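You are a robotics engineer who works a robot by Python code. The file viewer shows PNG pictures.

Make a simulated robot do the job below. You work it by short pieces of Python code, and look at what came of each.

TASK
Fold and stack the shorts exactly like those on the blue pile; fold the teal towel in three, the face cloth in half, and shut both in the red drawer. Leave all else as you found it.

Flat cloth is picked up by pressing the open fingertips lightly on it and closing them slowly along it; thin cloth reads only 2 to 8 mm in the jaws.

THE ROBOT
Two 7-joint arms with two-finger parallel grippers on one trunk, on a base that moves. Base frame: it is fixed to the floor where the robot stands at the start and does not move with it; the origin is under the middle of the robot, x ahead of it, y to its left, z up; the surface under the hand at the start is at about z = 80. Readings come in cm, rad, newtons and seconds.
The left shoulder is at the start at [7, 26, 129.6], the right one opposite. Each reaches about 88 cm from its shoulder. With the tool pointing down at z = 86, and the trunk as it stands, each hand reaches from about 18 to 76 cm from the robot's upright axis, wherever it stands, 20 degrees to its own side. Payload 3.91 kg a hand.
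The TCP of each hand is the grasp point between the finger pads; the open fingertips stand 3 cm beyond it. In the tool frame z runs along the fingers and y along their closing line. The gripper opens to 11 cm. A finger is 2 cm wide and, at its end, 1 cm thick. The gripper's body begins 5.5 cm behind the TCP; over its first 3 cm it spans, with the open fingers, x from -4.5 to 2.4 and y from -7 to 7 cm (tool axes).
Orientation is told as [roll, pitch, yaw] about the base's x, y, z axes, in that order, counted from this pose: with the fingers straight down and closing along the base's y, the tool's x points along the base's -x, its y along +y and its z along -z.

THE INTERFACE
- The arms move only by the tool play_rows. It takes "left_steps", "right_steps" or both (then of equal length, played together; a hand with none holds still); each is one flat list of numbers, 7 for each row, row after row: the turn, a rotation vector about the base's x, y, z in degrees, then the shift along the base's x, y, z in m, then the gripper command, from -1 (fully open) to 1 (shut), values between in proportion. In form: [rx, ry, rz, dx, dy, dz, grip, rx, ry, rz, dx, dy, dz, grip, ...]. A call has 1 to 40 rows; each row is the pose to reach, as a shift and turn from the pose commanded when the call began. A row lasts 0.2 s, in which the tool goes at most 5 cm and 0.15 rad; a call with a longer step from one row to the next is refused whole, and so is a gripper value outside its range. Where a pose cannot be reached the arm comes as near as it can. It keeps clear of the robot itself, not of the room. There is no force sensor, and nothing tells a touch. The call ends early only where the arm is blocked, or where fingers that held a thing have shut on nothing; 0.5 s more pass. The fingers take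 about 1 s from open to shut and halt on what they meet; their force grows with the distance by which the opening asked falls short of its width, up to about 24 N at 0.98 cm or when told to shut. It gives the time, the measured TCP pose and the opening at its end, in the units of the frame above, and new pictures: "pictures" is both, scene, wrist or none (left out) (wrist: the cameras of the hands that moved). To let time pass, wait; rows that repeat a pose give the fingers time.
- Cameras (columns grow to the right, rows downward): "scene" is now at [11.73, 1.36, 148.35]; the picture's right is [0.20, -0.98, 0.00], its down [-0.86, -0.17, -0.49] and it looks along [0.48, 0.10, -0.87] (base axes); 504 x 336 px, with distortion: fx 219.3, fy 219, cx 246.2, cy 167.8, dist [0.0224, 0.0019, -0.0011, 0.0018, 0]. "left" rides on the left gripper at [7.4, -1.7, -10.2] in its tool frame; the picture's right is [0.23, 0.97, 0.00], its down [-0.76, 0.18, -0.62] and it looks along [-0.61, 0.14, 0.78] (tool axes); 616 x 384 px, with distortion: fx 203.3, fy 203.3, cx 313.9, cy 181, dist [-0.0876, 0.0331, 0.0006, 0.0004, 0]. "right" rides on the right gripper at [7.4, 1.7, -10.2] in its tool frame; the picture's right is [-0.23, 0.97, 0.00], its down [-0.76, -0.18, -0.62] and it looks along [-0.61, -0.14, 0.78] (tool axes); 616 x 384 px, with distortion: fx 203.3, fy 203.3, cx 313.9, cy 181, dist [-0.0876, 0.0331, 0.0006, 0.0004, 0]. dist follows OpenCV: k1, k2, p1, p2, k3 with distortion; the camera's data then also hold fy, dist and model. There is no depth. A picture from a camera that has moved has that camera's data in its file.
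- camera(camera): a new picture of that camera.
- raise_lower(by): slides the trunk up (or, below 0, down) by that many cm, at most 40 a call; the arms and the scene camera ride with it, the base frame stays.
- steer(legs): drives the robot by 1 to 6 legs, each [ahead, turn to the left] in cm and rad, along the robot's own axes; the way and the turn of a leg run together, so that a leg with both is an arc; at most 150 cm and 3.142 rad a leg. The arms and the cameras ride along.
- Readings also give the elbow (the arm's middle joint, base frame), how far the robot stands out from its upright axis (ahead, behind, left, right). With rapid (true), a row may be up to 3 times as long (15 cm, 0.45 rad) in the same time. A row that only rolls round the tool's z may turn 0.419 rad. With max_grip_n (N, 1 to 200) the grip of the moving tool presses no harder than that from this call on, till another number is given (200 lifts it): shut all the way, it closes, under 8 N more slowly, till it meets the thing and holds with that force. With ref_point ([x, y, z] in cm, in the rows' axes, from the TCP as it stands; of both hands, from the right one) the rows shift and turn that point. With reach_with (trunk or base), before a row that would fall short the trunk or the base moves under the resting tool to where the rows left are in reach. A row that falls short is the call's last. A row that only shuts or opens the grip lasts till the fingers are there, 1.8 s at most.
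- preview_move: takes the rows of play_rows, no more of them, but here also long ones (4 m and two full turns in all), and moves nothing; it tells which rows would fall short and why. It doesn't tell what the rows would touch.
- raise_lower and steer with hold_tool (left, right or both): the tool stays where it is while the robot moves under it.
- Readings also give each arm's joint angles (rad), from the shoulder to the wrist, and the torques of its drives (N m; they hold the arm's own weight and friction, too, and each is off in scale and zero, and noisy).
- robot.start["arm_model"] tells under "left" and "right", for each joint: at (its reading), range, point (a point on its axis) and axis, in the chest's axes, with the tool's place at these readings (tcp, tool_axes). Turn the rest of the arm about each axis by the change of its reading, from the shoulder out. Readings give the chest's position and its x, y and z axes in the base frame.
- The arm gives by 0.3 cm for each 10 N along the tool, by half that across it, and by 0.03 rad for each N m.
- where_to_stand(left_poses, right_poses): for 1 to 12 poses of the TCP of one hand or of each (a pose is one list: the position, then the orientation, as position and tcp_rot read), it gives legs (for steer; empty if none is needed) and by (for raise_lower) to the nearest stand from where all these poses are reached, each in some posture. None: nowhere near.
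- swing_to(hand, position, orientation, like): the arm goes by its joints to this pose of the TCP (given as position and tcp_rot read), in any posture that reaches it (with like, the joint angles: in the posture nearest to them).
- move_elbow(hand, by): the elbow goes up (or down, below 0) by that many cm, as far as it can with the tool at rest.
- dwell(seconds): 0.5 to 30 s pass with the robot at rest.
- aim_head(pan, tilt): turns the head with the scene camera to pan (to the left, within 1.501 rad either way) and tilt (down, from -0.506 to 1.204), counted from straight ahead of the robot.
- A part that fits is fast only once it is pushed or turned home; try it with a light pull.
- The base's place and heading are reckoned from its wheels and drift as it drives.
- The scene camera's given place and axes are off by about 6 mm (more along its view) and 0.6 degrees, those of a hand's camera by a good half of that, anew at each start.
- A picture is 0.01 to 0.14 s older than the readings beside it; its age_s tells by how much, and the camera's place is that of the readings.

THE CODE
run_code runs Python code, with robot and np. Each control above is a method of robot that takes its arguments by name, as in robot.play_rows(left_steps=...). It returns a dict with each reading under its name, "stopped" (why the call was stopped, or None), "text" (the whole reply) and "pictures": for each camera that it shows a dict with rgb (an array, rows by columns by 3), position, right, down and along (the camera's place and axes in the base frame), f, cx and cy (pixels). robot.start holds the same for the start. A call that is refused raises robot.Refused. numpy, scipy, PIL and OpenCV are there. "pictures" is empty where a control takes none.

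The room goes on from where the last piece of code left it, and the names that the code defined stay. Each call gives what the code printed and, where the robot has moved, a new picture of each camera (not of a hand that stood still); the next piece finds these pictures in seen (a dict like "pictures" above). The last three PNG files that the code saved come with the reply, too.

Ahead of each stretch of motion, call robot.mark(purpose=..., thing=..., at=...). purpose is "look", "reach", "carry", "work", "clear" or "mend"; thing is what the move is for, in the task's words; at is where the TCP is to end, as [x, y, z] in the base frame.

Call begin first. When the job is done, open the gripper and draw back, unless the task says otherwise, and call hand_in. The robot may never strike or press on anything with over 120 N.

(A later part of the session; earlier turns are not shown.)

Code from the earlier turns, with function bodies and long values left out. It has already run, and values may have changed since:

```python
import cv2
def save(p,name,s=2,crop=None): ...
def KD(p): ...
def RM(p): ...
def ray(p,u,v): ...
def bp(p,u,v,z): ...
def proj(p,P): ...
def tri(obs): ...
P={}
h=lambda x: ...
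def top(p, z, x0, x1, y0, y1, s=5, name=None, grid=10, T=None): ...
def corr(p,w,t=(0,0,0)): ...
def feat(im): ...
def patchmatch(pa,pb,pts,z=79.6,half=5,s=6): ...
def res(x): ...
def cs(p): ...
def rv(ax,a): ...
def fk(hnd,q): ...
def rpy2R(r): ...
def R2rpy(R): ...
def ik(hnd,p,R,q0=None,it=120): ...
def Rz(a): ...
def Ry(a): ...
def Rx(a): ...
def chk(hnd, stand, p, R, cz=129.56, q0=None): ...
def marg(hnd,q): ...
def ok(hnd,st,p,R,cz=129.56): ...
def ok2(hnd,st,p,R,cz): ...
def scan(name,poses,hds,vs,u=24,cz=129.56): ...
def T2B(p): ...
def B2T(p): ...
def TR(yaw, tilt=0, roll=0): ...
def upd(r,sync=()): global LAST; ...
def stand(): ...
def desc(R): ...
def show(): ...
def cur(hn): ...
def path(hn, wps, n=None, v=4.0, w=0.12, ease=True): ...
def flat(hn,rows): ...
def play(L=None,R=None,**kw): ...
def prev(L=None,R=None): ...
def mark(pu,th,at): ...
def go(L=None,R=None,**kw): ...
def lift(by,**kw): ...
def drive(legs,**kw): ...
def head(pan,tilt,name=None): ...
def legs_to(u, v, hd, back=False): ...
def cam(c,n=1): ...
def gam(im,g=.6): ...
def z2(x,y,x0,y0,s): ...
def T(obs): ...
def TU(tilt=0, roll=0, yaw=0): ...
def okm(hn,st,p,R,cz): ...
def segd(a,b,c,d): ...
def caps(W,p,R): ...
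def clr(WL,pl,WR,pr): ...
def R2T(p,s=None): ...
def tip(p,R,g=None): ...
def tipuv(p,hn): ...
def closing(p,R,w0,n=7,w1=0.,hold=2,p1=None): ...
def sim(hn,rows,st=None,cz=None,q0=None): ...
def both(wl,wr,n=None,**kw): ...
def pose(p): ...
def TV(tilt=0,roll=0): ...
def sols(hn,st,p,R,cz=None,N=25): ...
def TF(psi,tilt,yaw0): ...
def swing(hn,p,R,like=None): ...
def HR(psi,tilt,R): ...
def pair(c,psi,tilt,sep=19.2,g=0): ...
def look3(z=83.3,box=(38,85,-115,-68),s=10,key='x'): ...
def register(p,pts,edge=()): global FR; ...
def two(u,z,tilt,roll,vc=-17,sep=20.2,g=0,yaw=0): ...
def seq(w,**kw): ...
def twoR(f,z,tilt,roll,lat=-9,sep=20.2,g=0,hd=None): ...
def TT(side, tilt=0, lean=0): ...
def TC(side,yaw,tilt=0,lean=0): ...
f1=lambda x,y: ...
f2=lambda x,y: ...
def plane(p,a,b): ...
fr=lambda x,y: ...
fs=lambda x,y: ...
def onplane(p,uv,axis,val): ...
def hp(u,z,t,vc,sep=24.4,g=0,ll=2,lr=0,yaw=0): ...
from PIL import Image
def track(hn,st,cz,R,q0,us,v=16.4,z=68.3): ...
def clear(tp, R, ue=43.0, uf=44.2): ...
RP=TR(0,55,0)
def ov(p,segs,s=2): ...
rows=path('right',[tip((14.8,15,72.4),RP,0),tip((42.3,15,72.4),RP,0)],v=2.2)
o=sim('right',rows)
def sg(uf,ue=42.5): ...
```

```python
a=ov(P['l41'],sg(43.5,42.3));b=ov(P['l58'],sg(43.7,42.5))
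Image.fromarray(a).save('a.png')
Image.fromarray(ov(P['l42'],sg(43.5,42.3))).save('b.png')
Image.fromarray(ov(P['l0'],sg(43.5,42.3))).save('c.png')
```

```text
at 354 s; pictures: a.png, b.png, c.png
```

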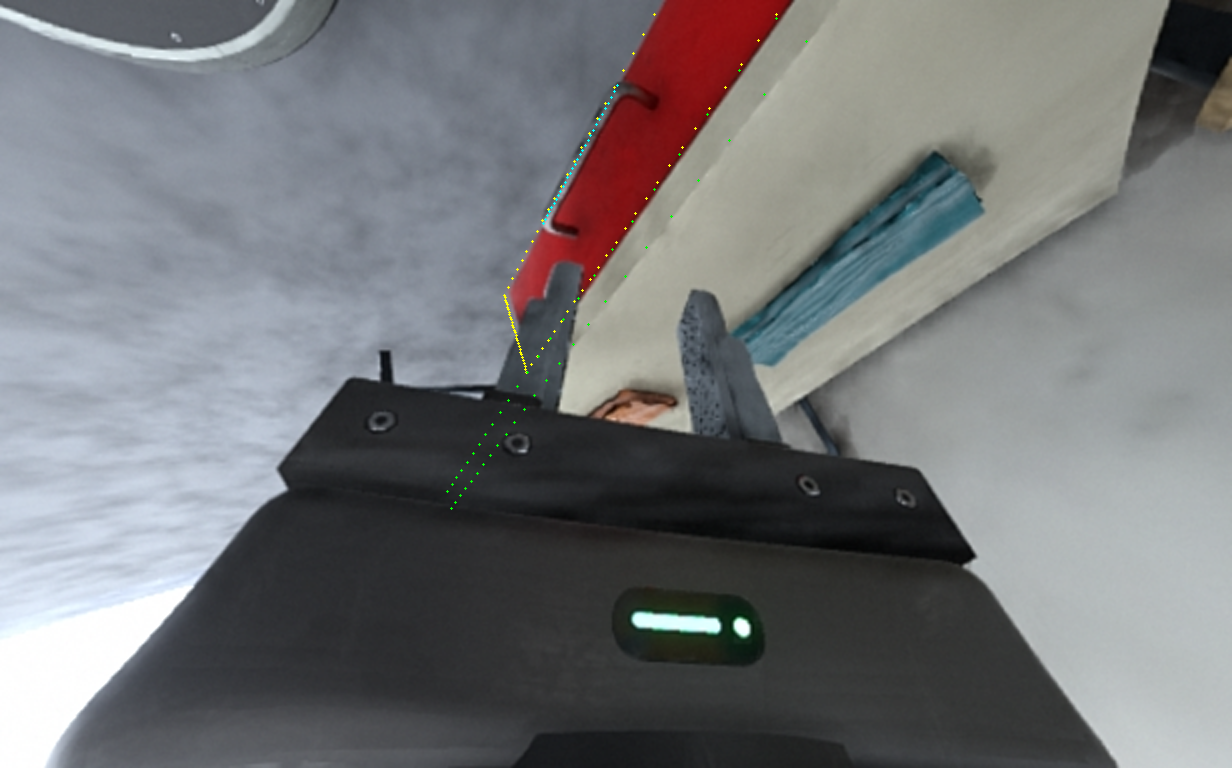

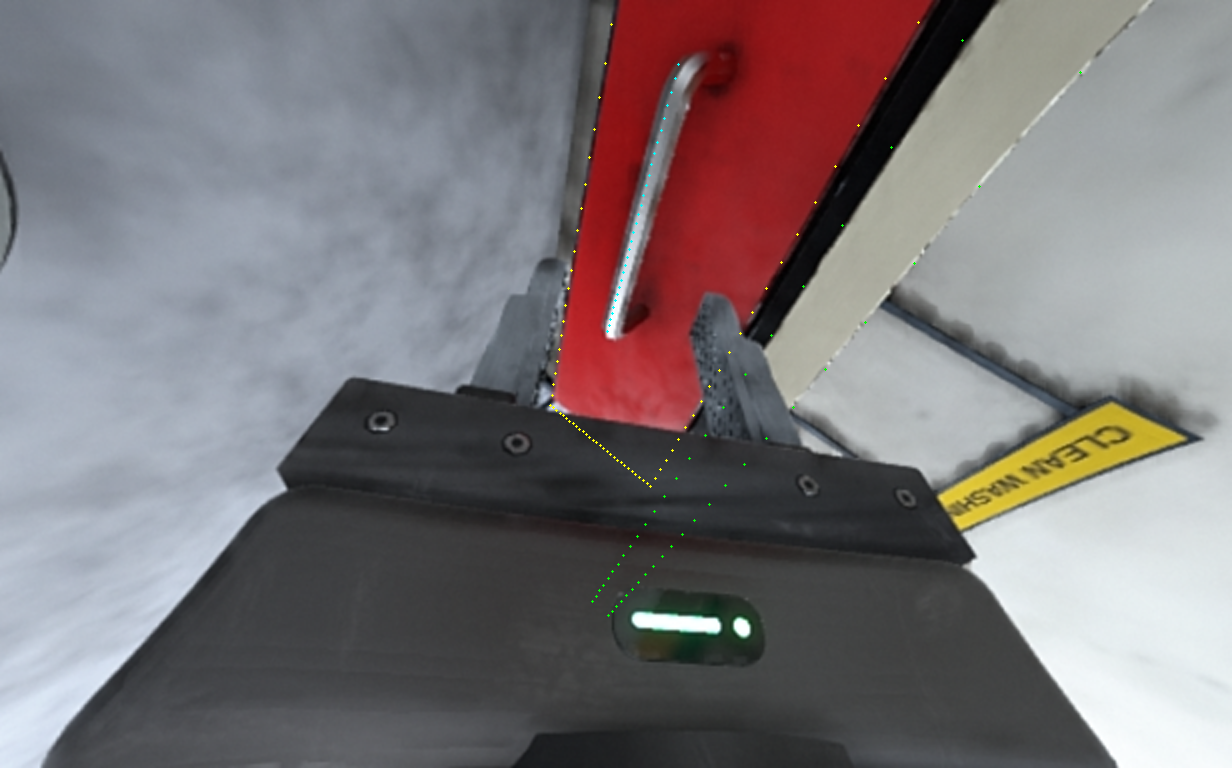

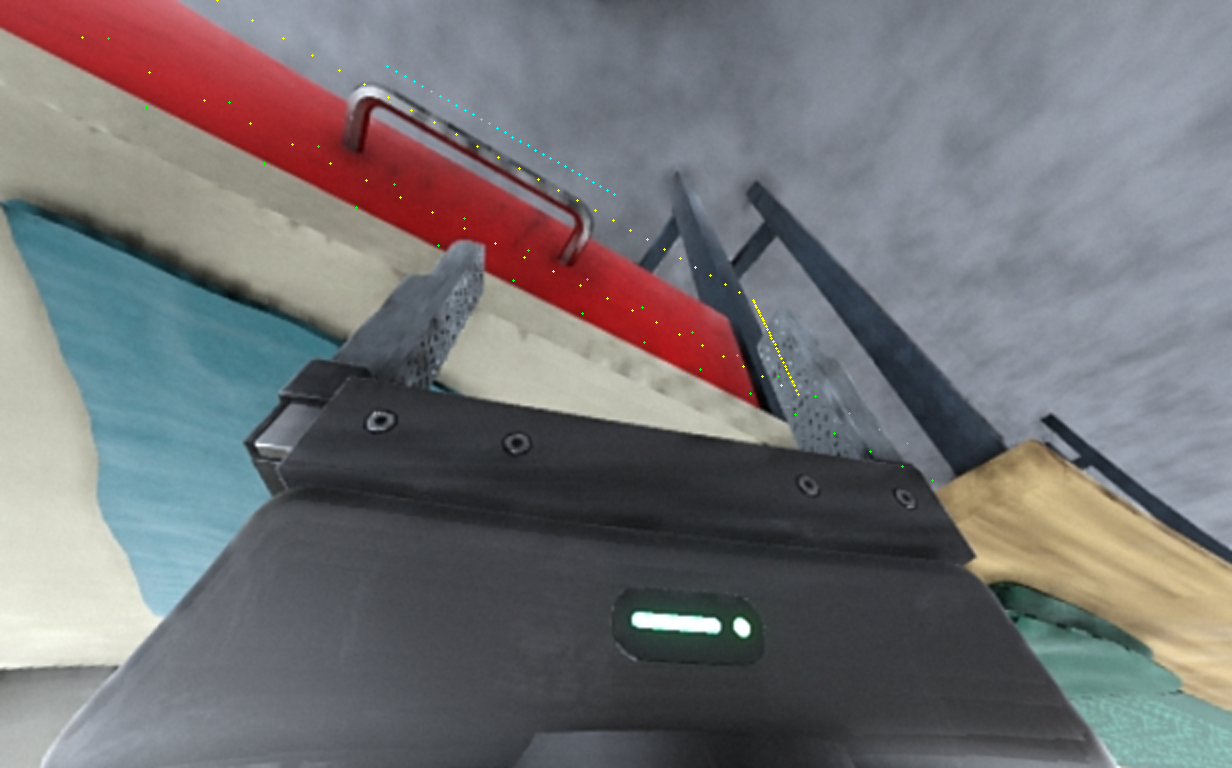

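```python
mark('work','red drawer',tip((44.4,15,72.4),RP)[0])
r=go(None,path('right',[tip((44.4,15,72.4),RP,0)],n=2))
P['r59']=cam('right',2);P['l59']=cam('left',2)
cr=lambda p:cv2.resize(p['rgb'][20:130,440:580],None,fx=4,fy=4,interpolation=cv2.INTER_CUBIC)
Image.fromarray(np.hstack([cr(P['l57']),cr(P['l58']),cr(P['l59'])])).save('b.png')
cr2=lambda p:cv2.resize(p['rgb'][60:250,40:180],None,fx=4,fy=4,interpolation=cv2.INTER_CUBIC)
Image.fromarray(np.hstack([cr2(P['r57']),cr2(P['r58']),cr2(P['r59'])])).save('a.png')
```

```text
t 354.4 stopped None stand [-16.3  10.3   4. ] chest z 132.26
  left [11.98 31.19 85.  ] [-90.3   1.9  14.1] w 4.99 err [-0.47 -0.08  0.19] q [ 1.19  0.39 -2.17  2.28 -1.24 -0.99  1.81] elb [ 20.68  50.95 117.2 ] tq [11.17  1.57  5.92  5.09 -0.14 -0.01  0.15]
  right [40.7  14.96 74.19] [ 0.1 54.5 -0.5] w 0.0 err [-1.24 -0.04  0.07] q [ 0.91 -0.15 -2.2   0.86 -0.18 -1.05  2.39] elb [ 19.81  -5.09 108.  ] tq [40.47 -4.39  4.94 -4.16  3.91 -1.6  -0.12]
at 354 s; pictures: scene, b.png, a.png
```

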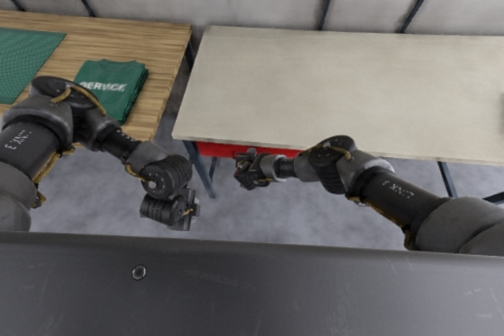

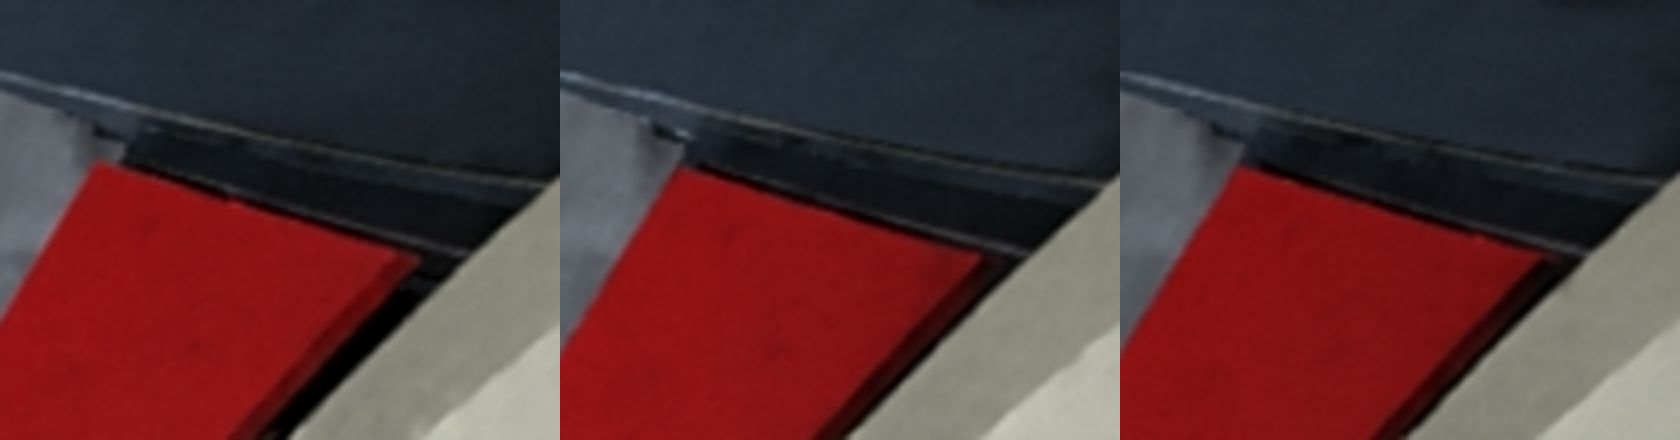

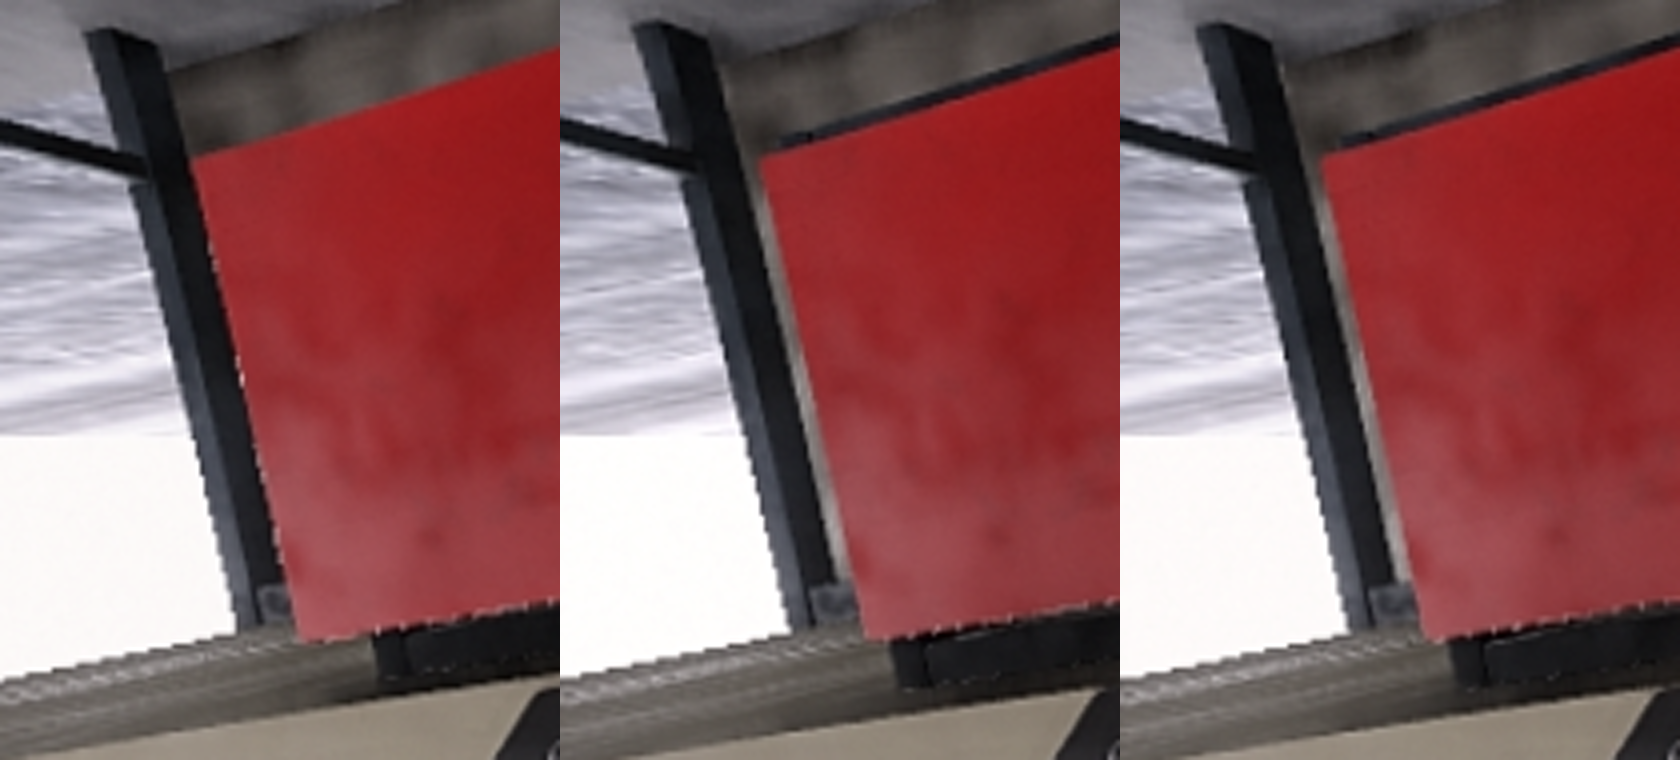

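```python
Re=TR(10,42,0);pe=tip((22,5,79),Re)[0]
mark('clear','red drawer',pe)
rr=path('right',[tip((37,14.6,73.6),RP,1),tip((22,5,79),Re,11)])
pL,RL=cur('left')
ll=[(pL,RL,5+6*min(1,(i+1)/5)) for i in range(len(rr))]
o=sim('right',rr);print(len(rr),max(x[1] for x in o),round(min(marg('right',x[0]) for x in o),2))
r=go(ll,rr)
P['r60']=cam('right',2);P['l60']=cam('left',2);P['s60']=cam('scene',2)
Image.fromarray(np.hstack([cr(P['l59']),cr(P['l60'])])).save('b.png')
mark('look','blue pile',pe)
p=head(-0.75,0.75,'s61');P['s61']=cam('scene',3)
Image.fromarray(P['s61']['rgb']).resize((1512,1008),Image.BICUBIC).save('a.png')
Image.fromarray(P['s60']['rgb']).resize((1008,672),Image.BICUBIC).save('c.png')
```

```text
9 0.0 0.26
t 356.6 stopped None stand [-16.3  10.3   4. ] chest z 132.25
  left [12.16 31.24 84.89] [-90.3   2.   14. ] w 10.97 err [-0.29 -0.02  0.08] q [ 1.19  0.39 -2.17  2.28 -1.24 -0.99  1.81] elb [ 20.68  50.95 117.2 ] tq [12.19  1.36  5.73  4.98 -0.27 -0.01  0.18]
  right [19.79  4.6  81.31] [ 9.9 41.8 -0.1] w 10.97 err [-0.23 -0.05  0.08] q [ 0.98  0.25 -2.24  1.97 -0.2  -1.57  2.34] elb [ 22.62 -20.32 109.8 ] tq [19.22 -0.61  4.01  3.92  0.7  -0.69 -0.04]
at 358 s; pictures: scene, right, left, b.png, a.png, c.png
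```

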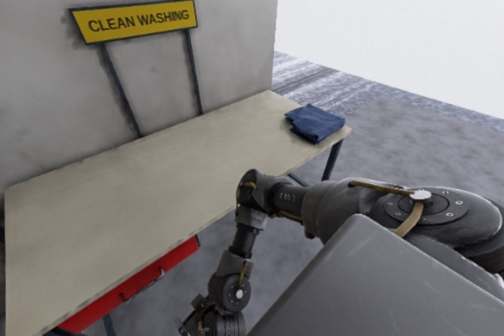

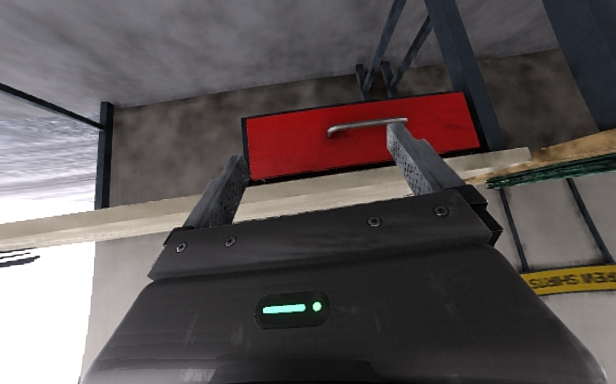

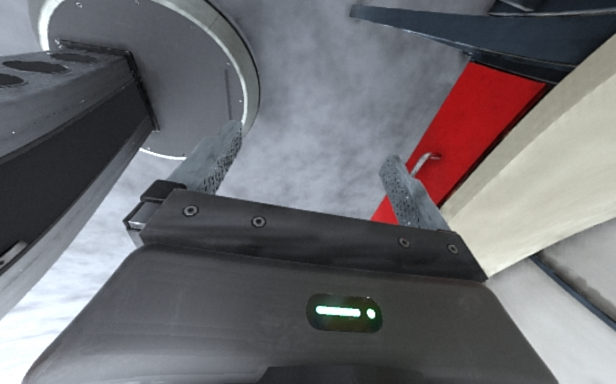

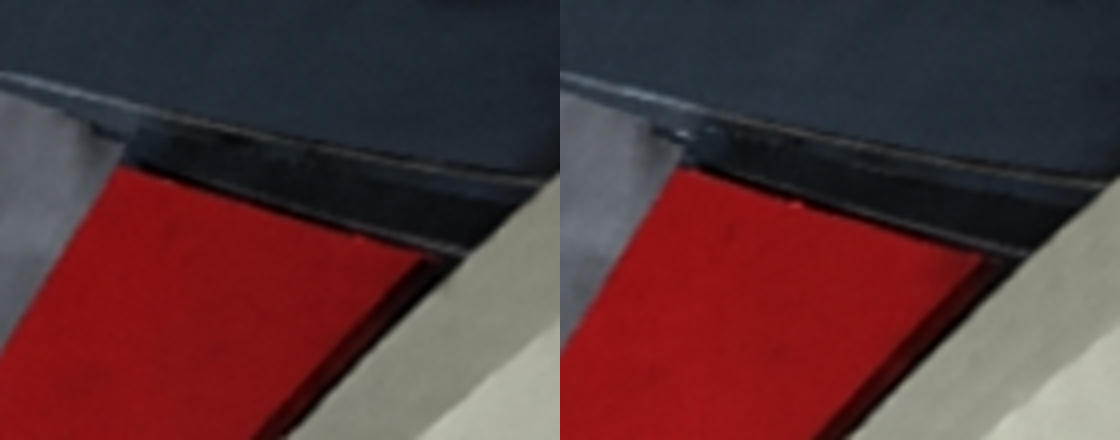

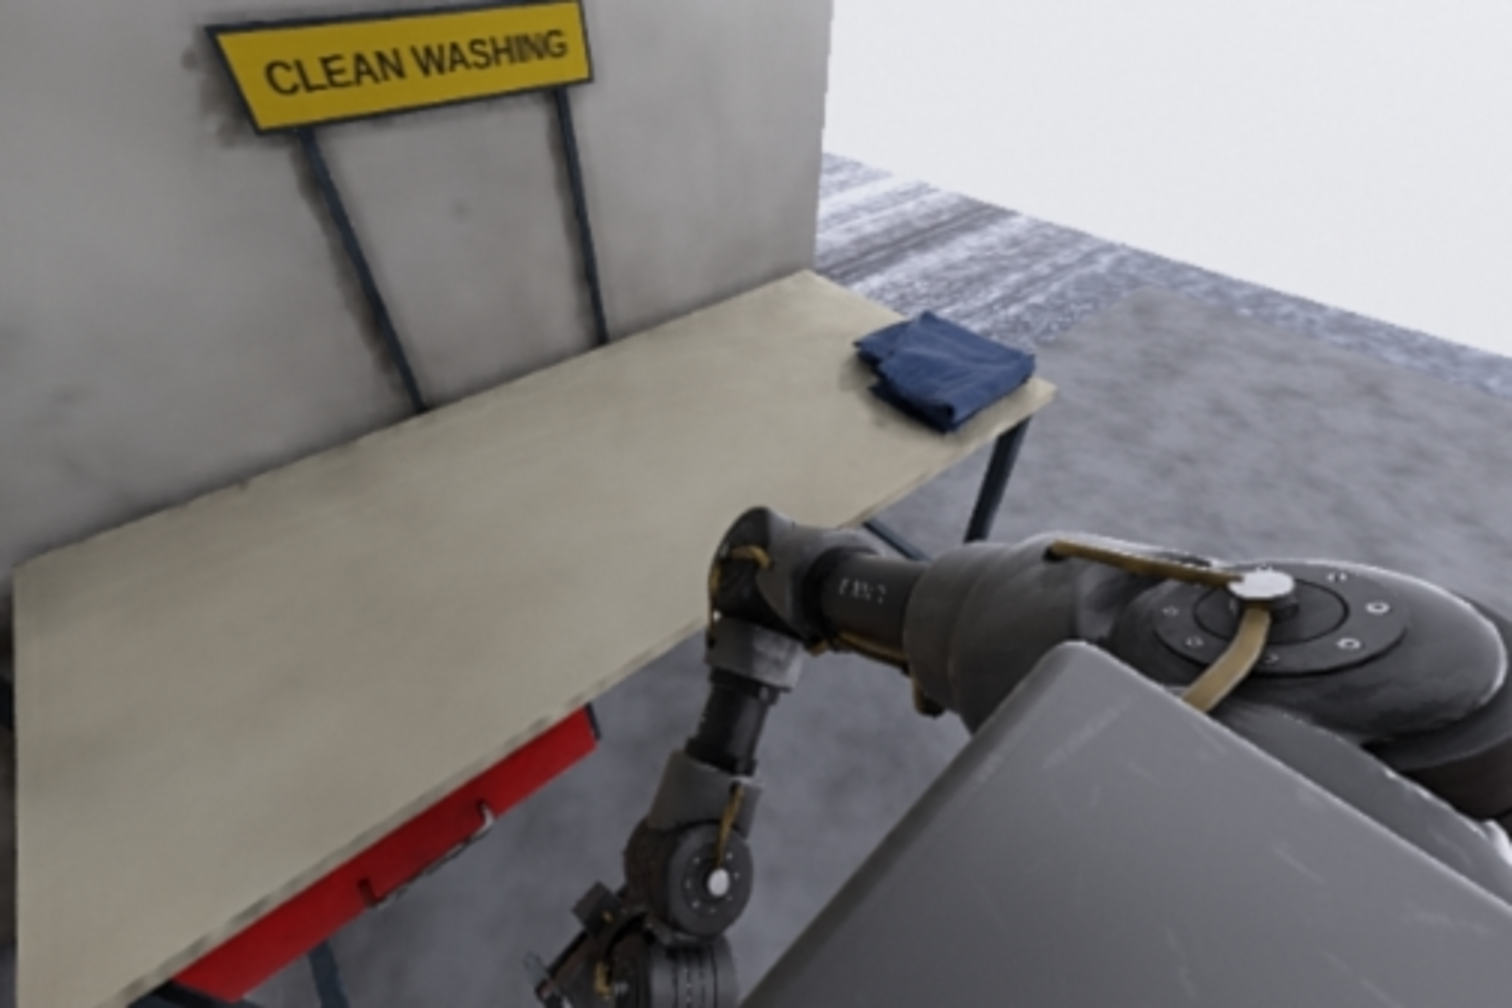

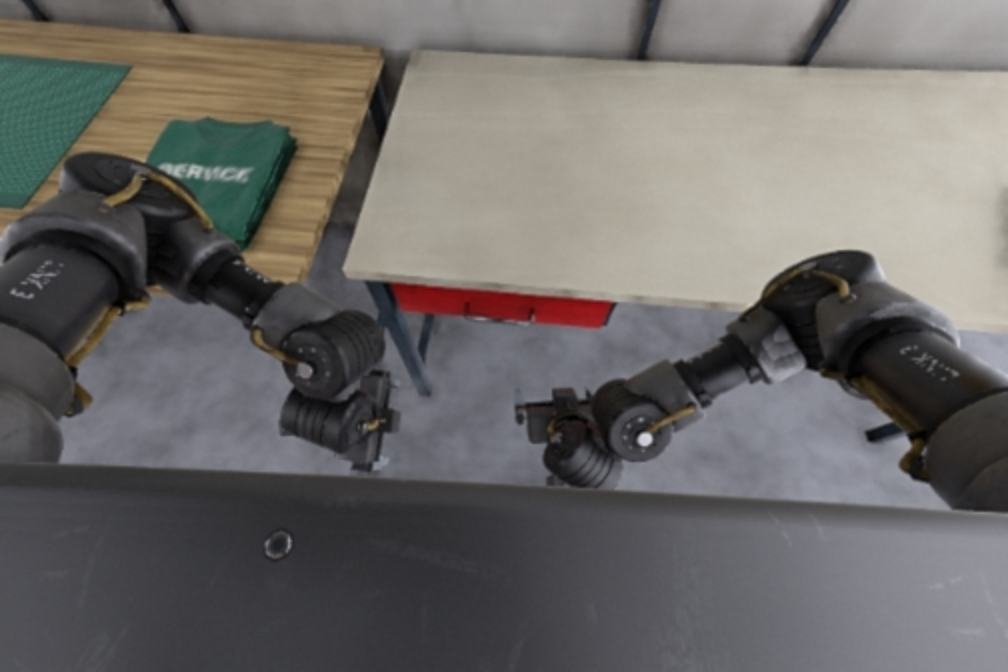

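Request:
hand_in()

```text
Handed in.
```

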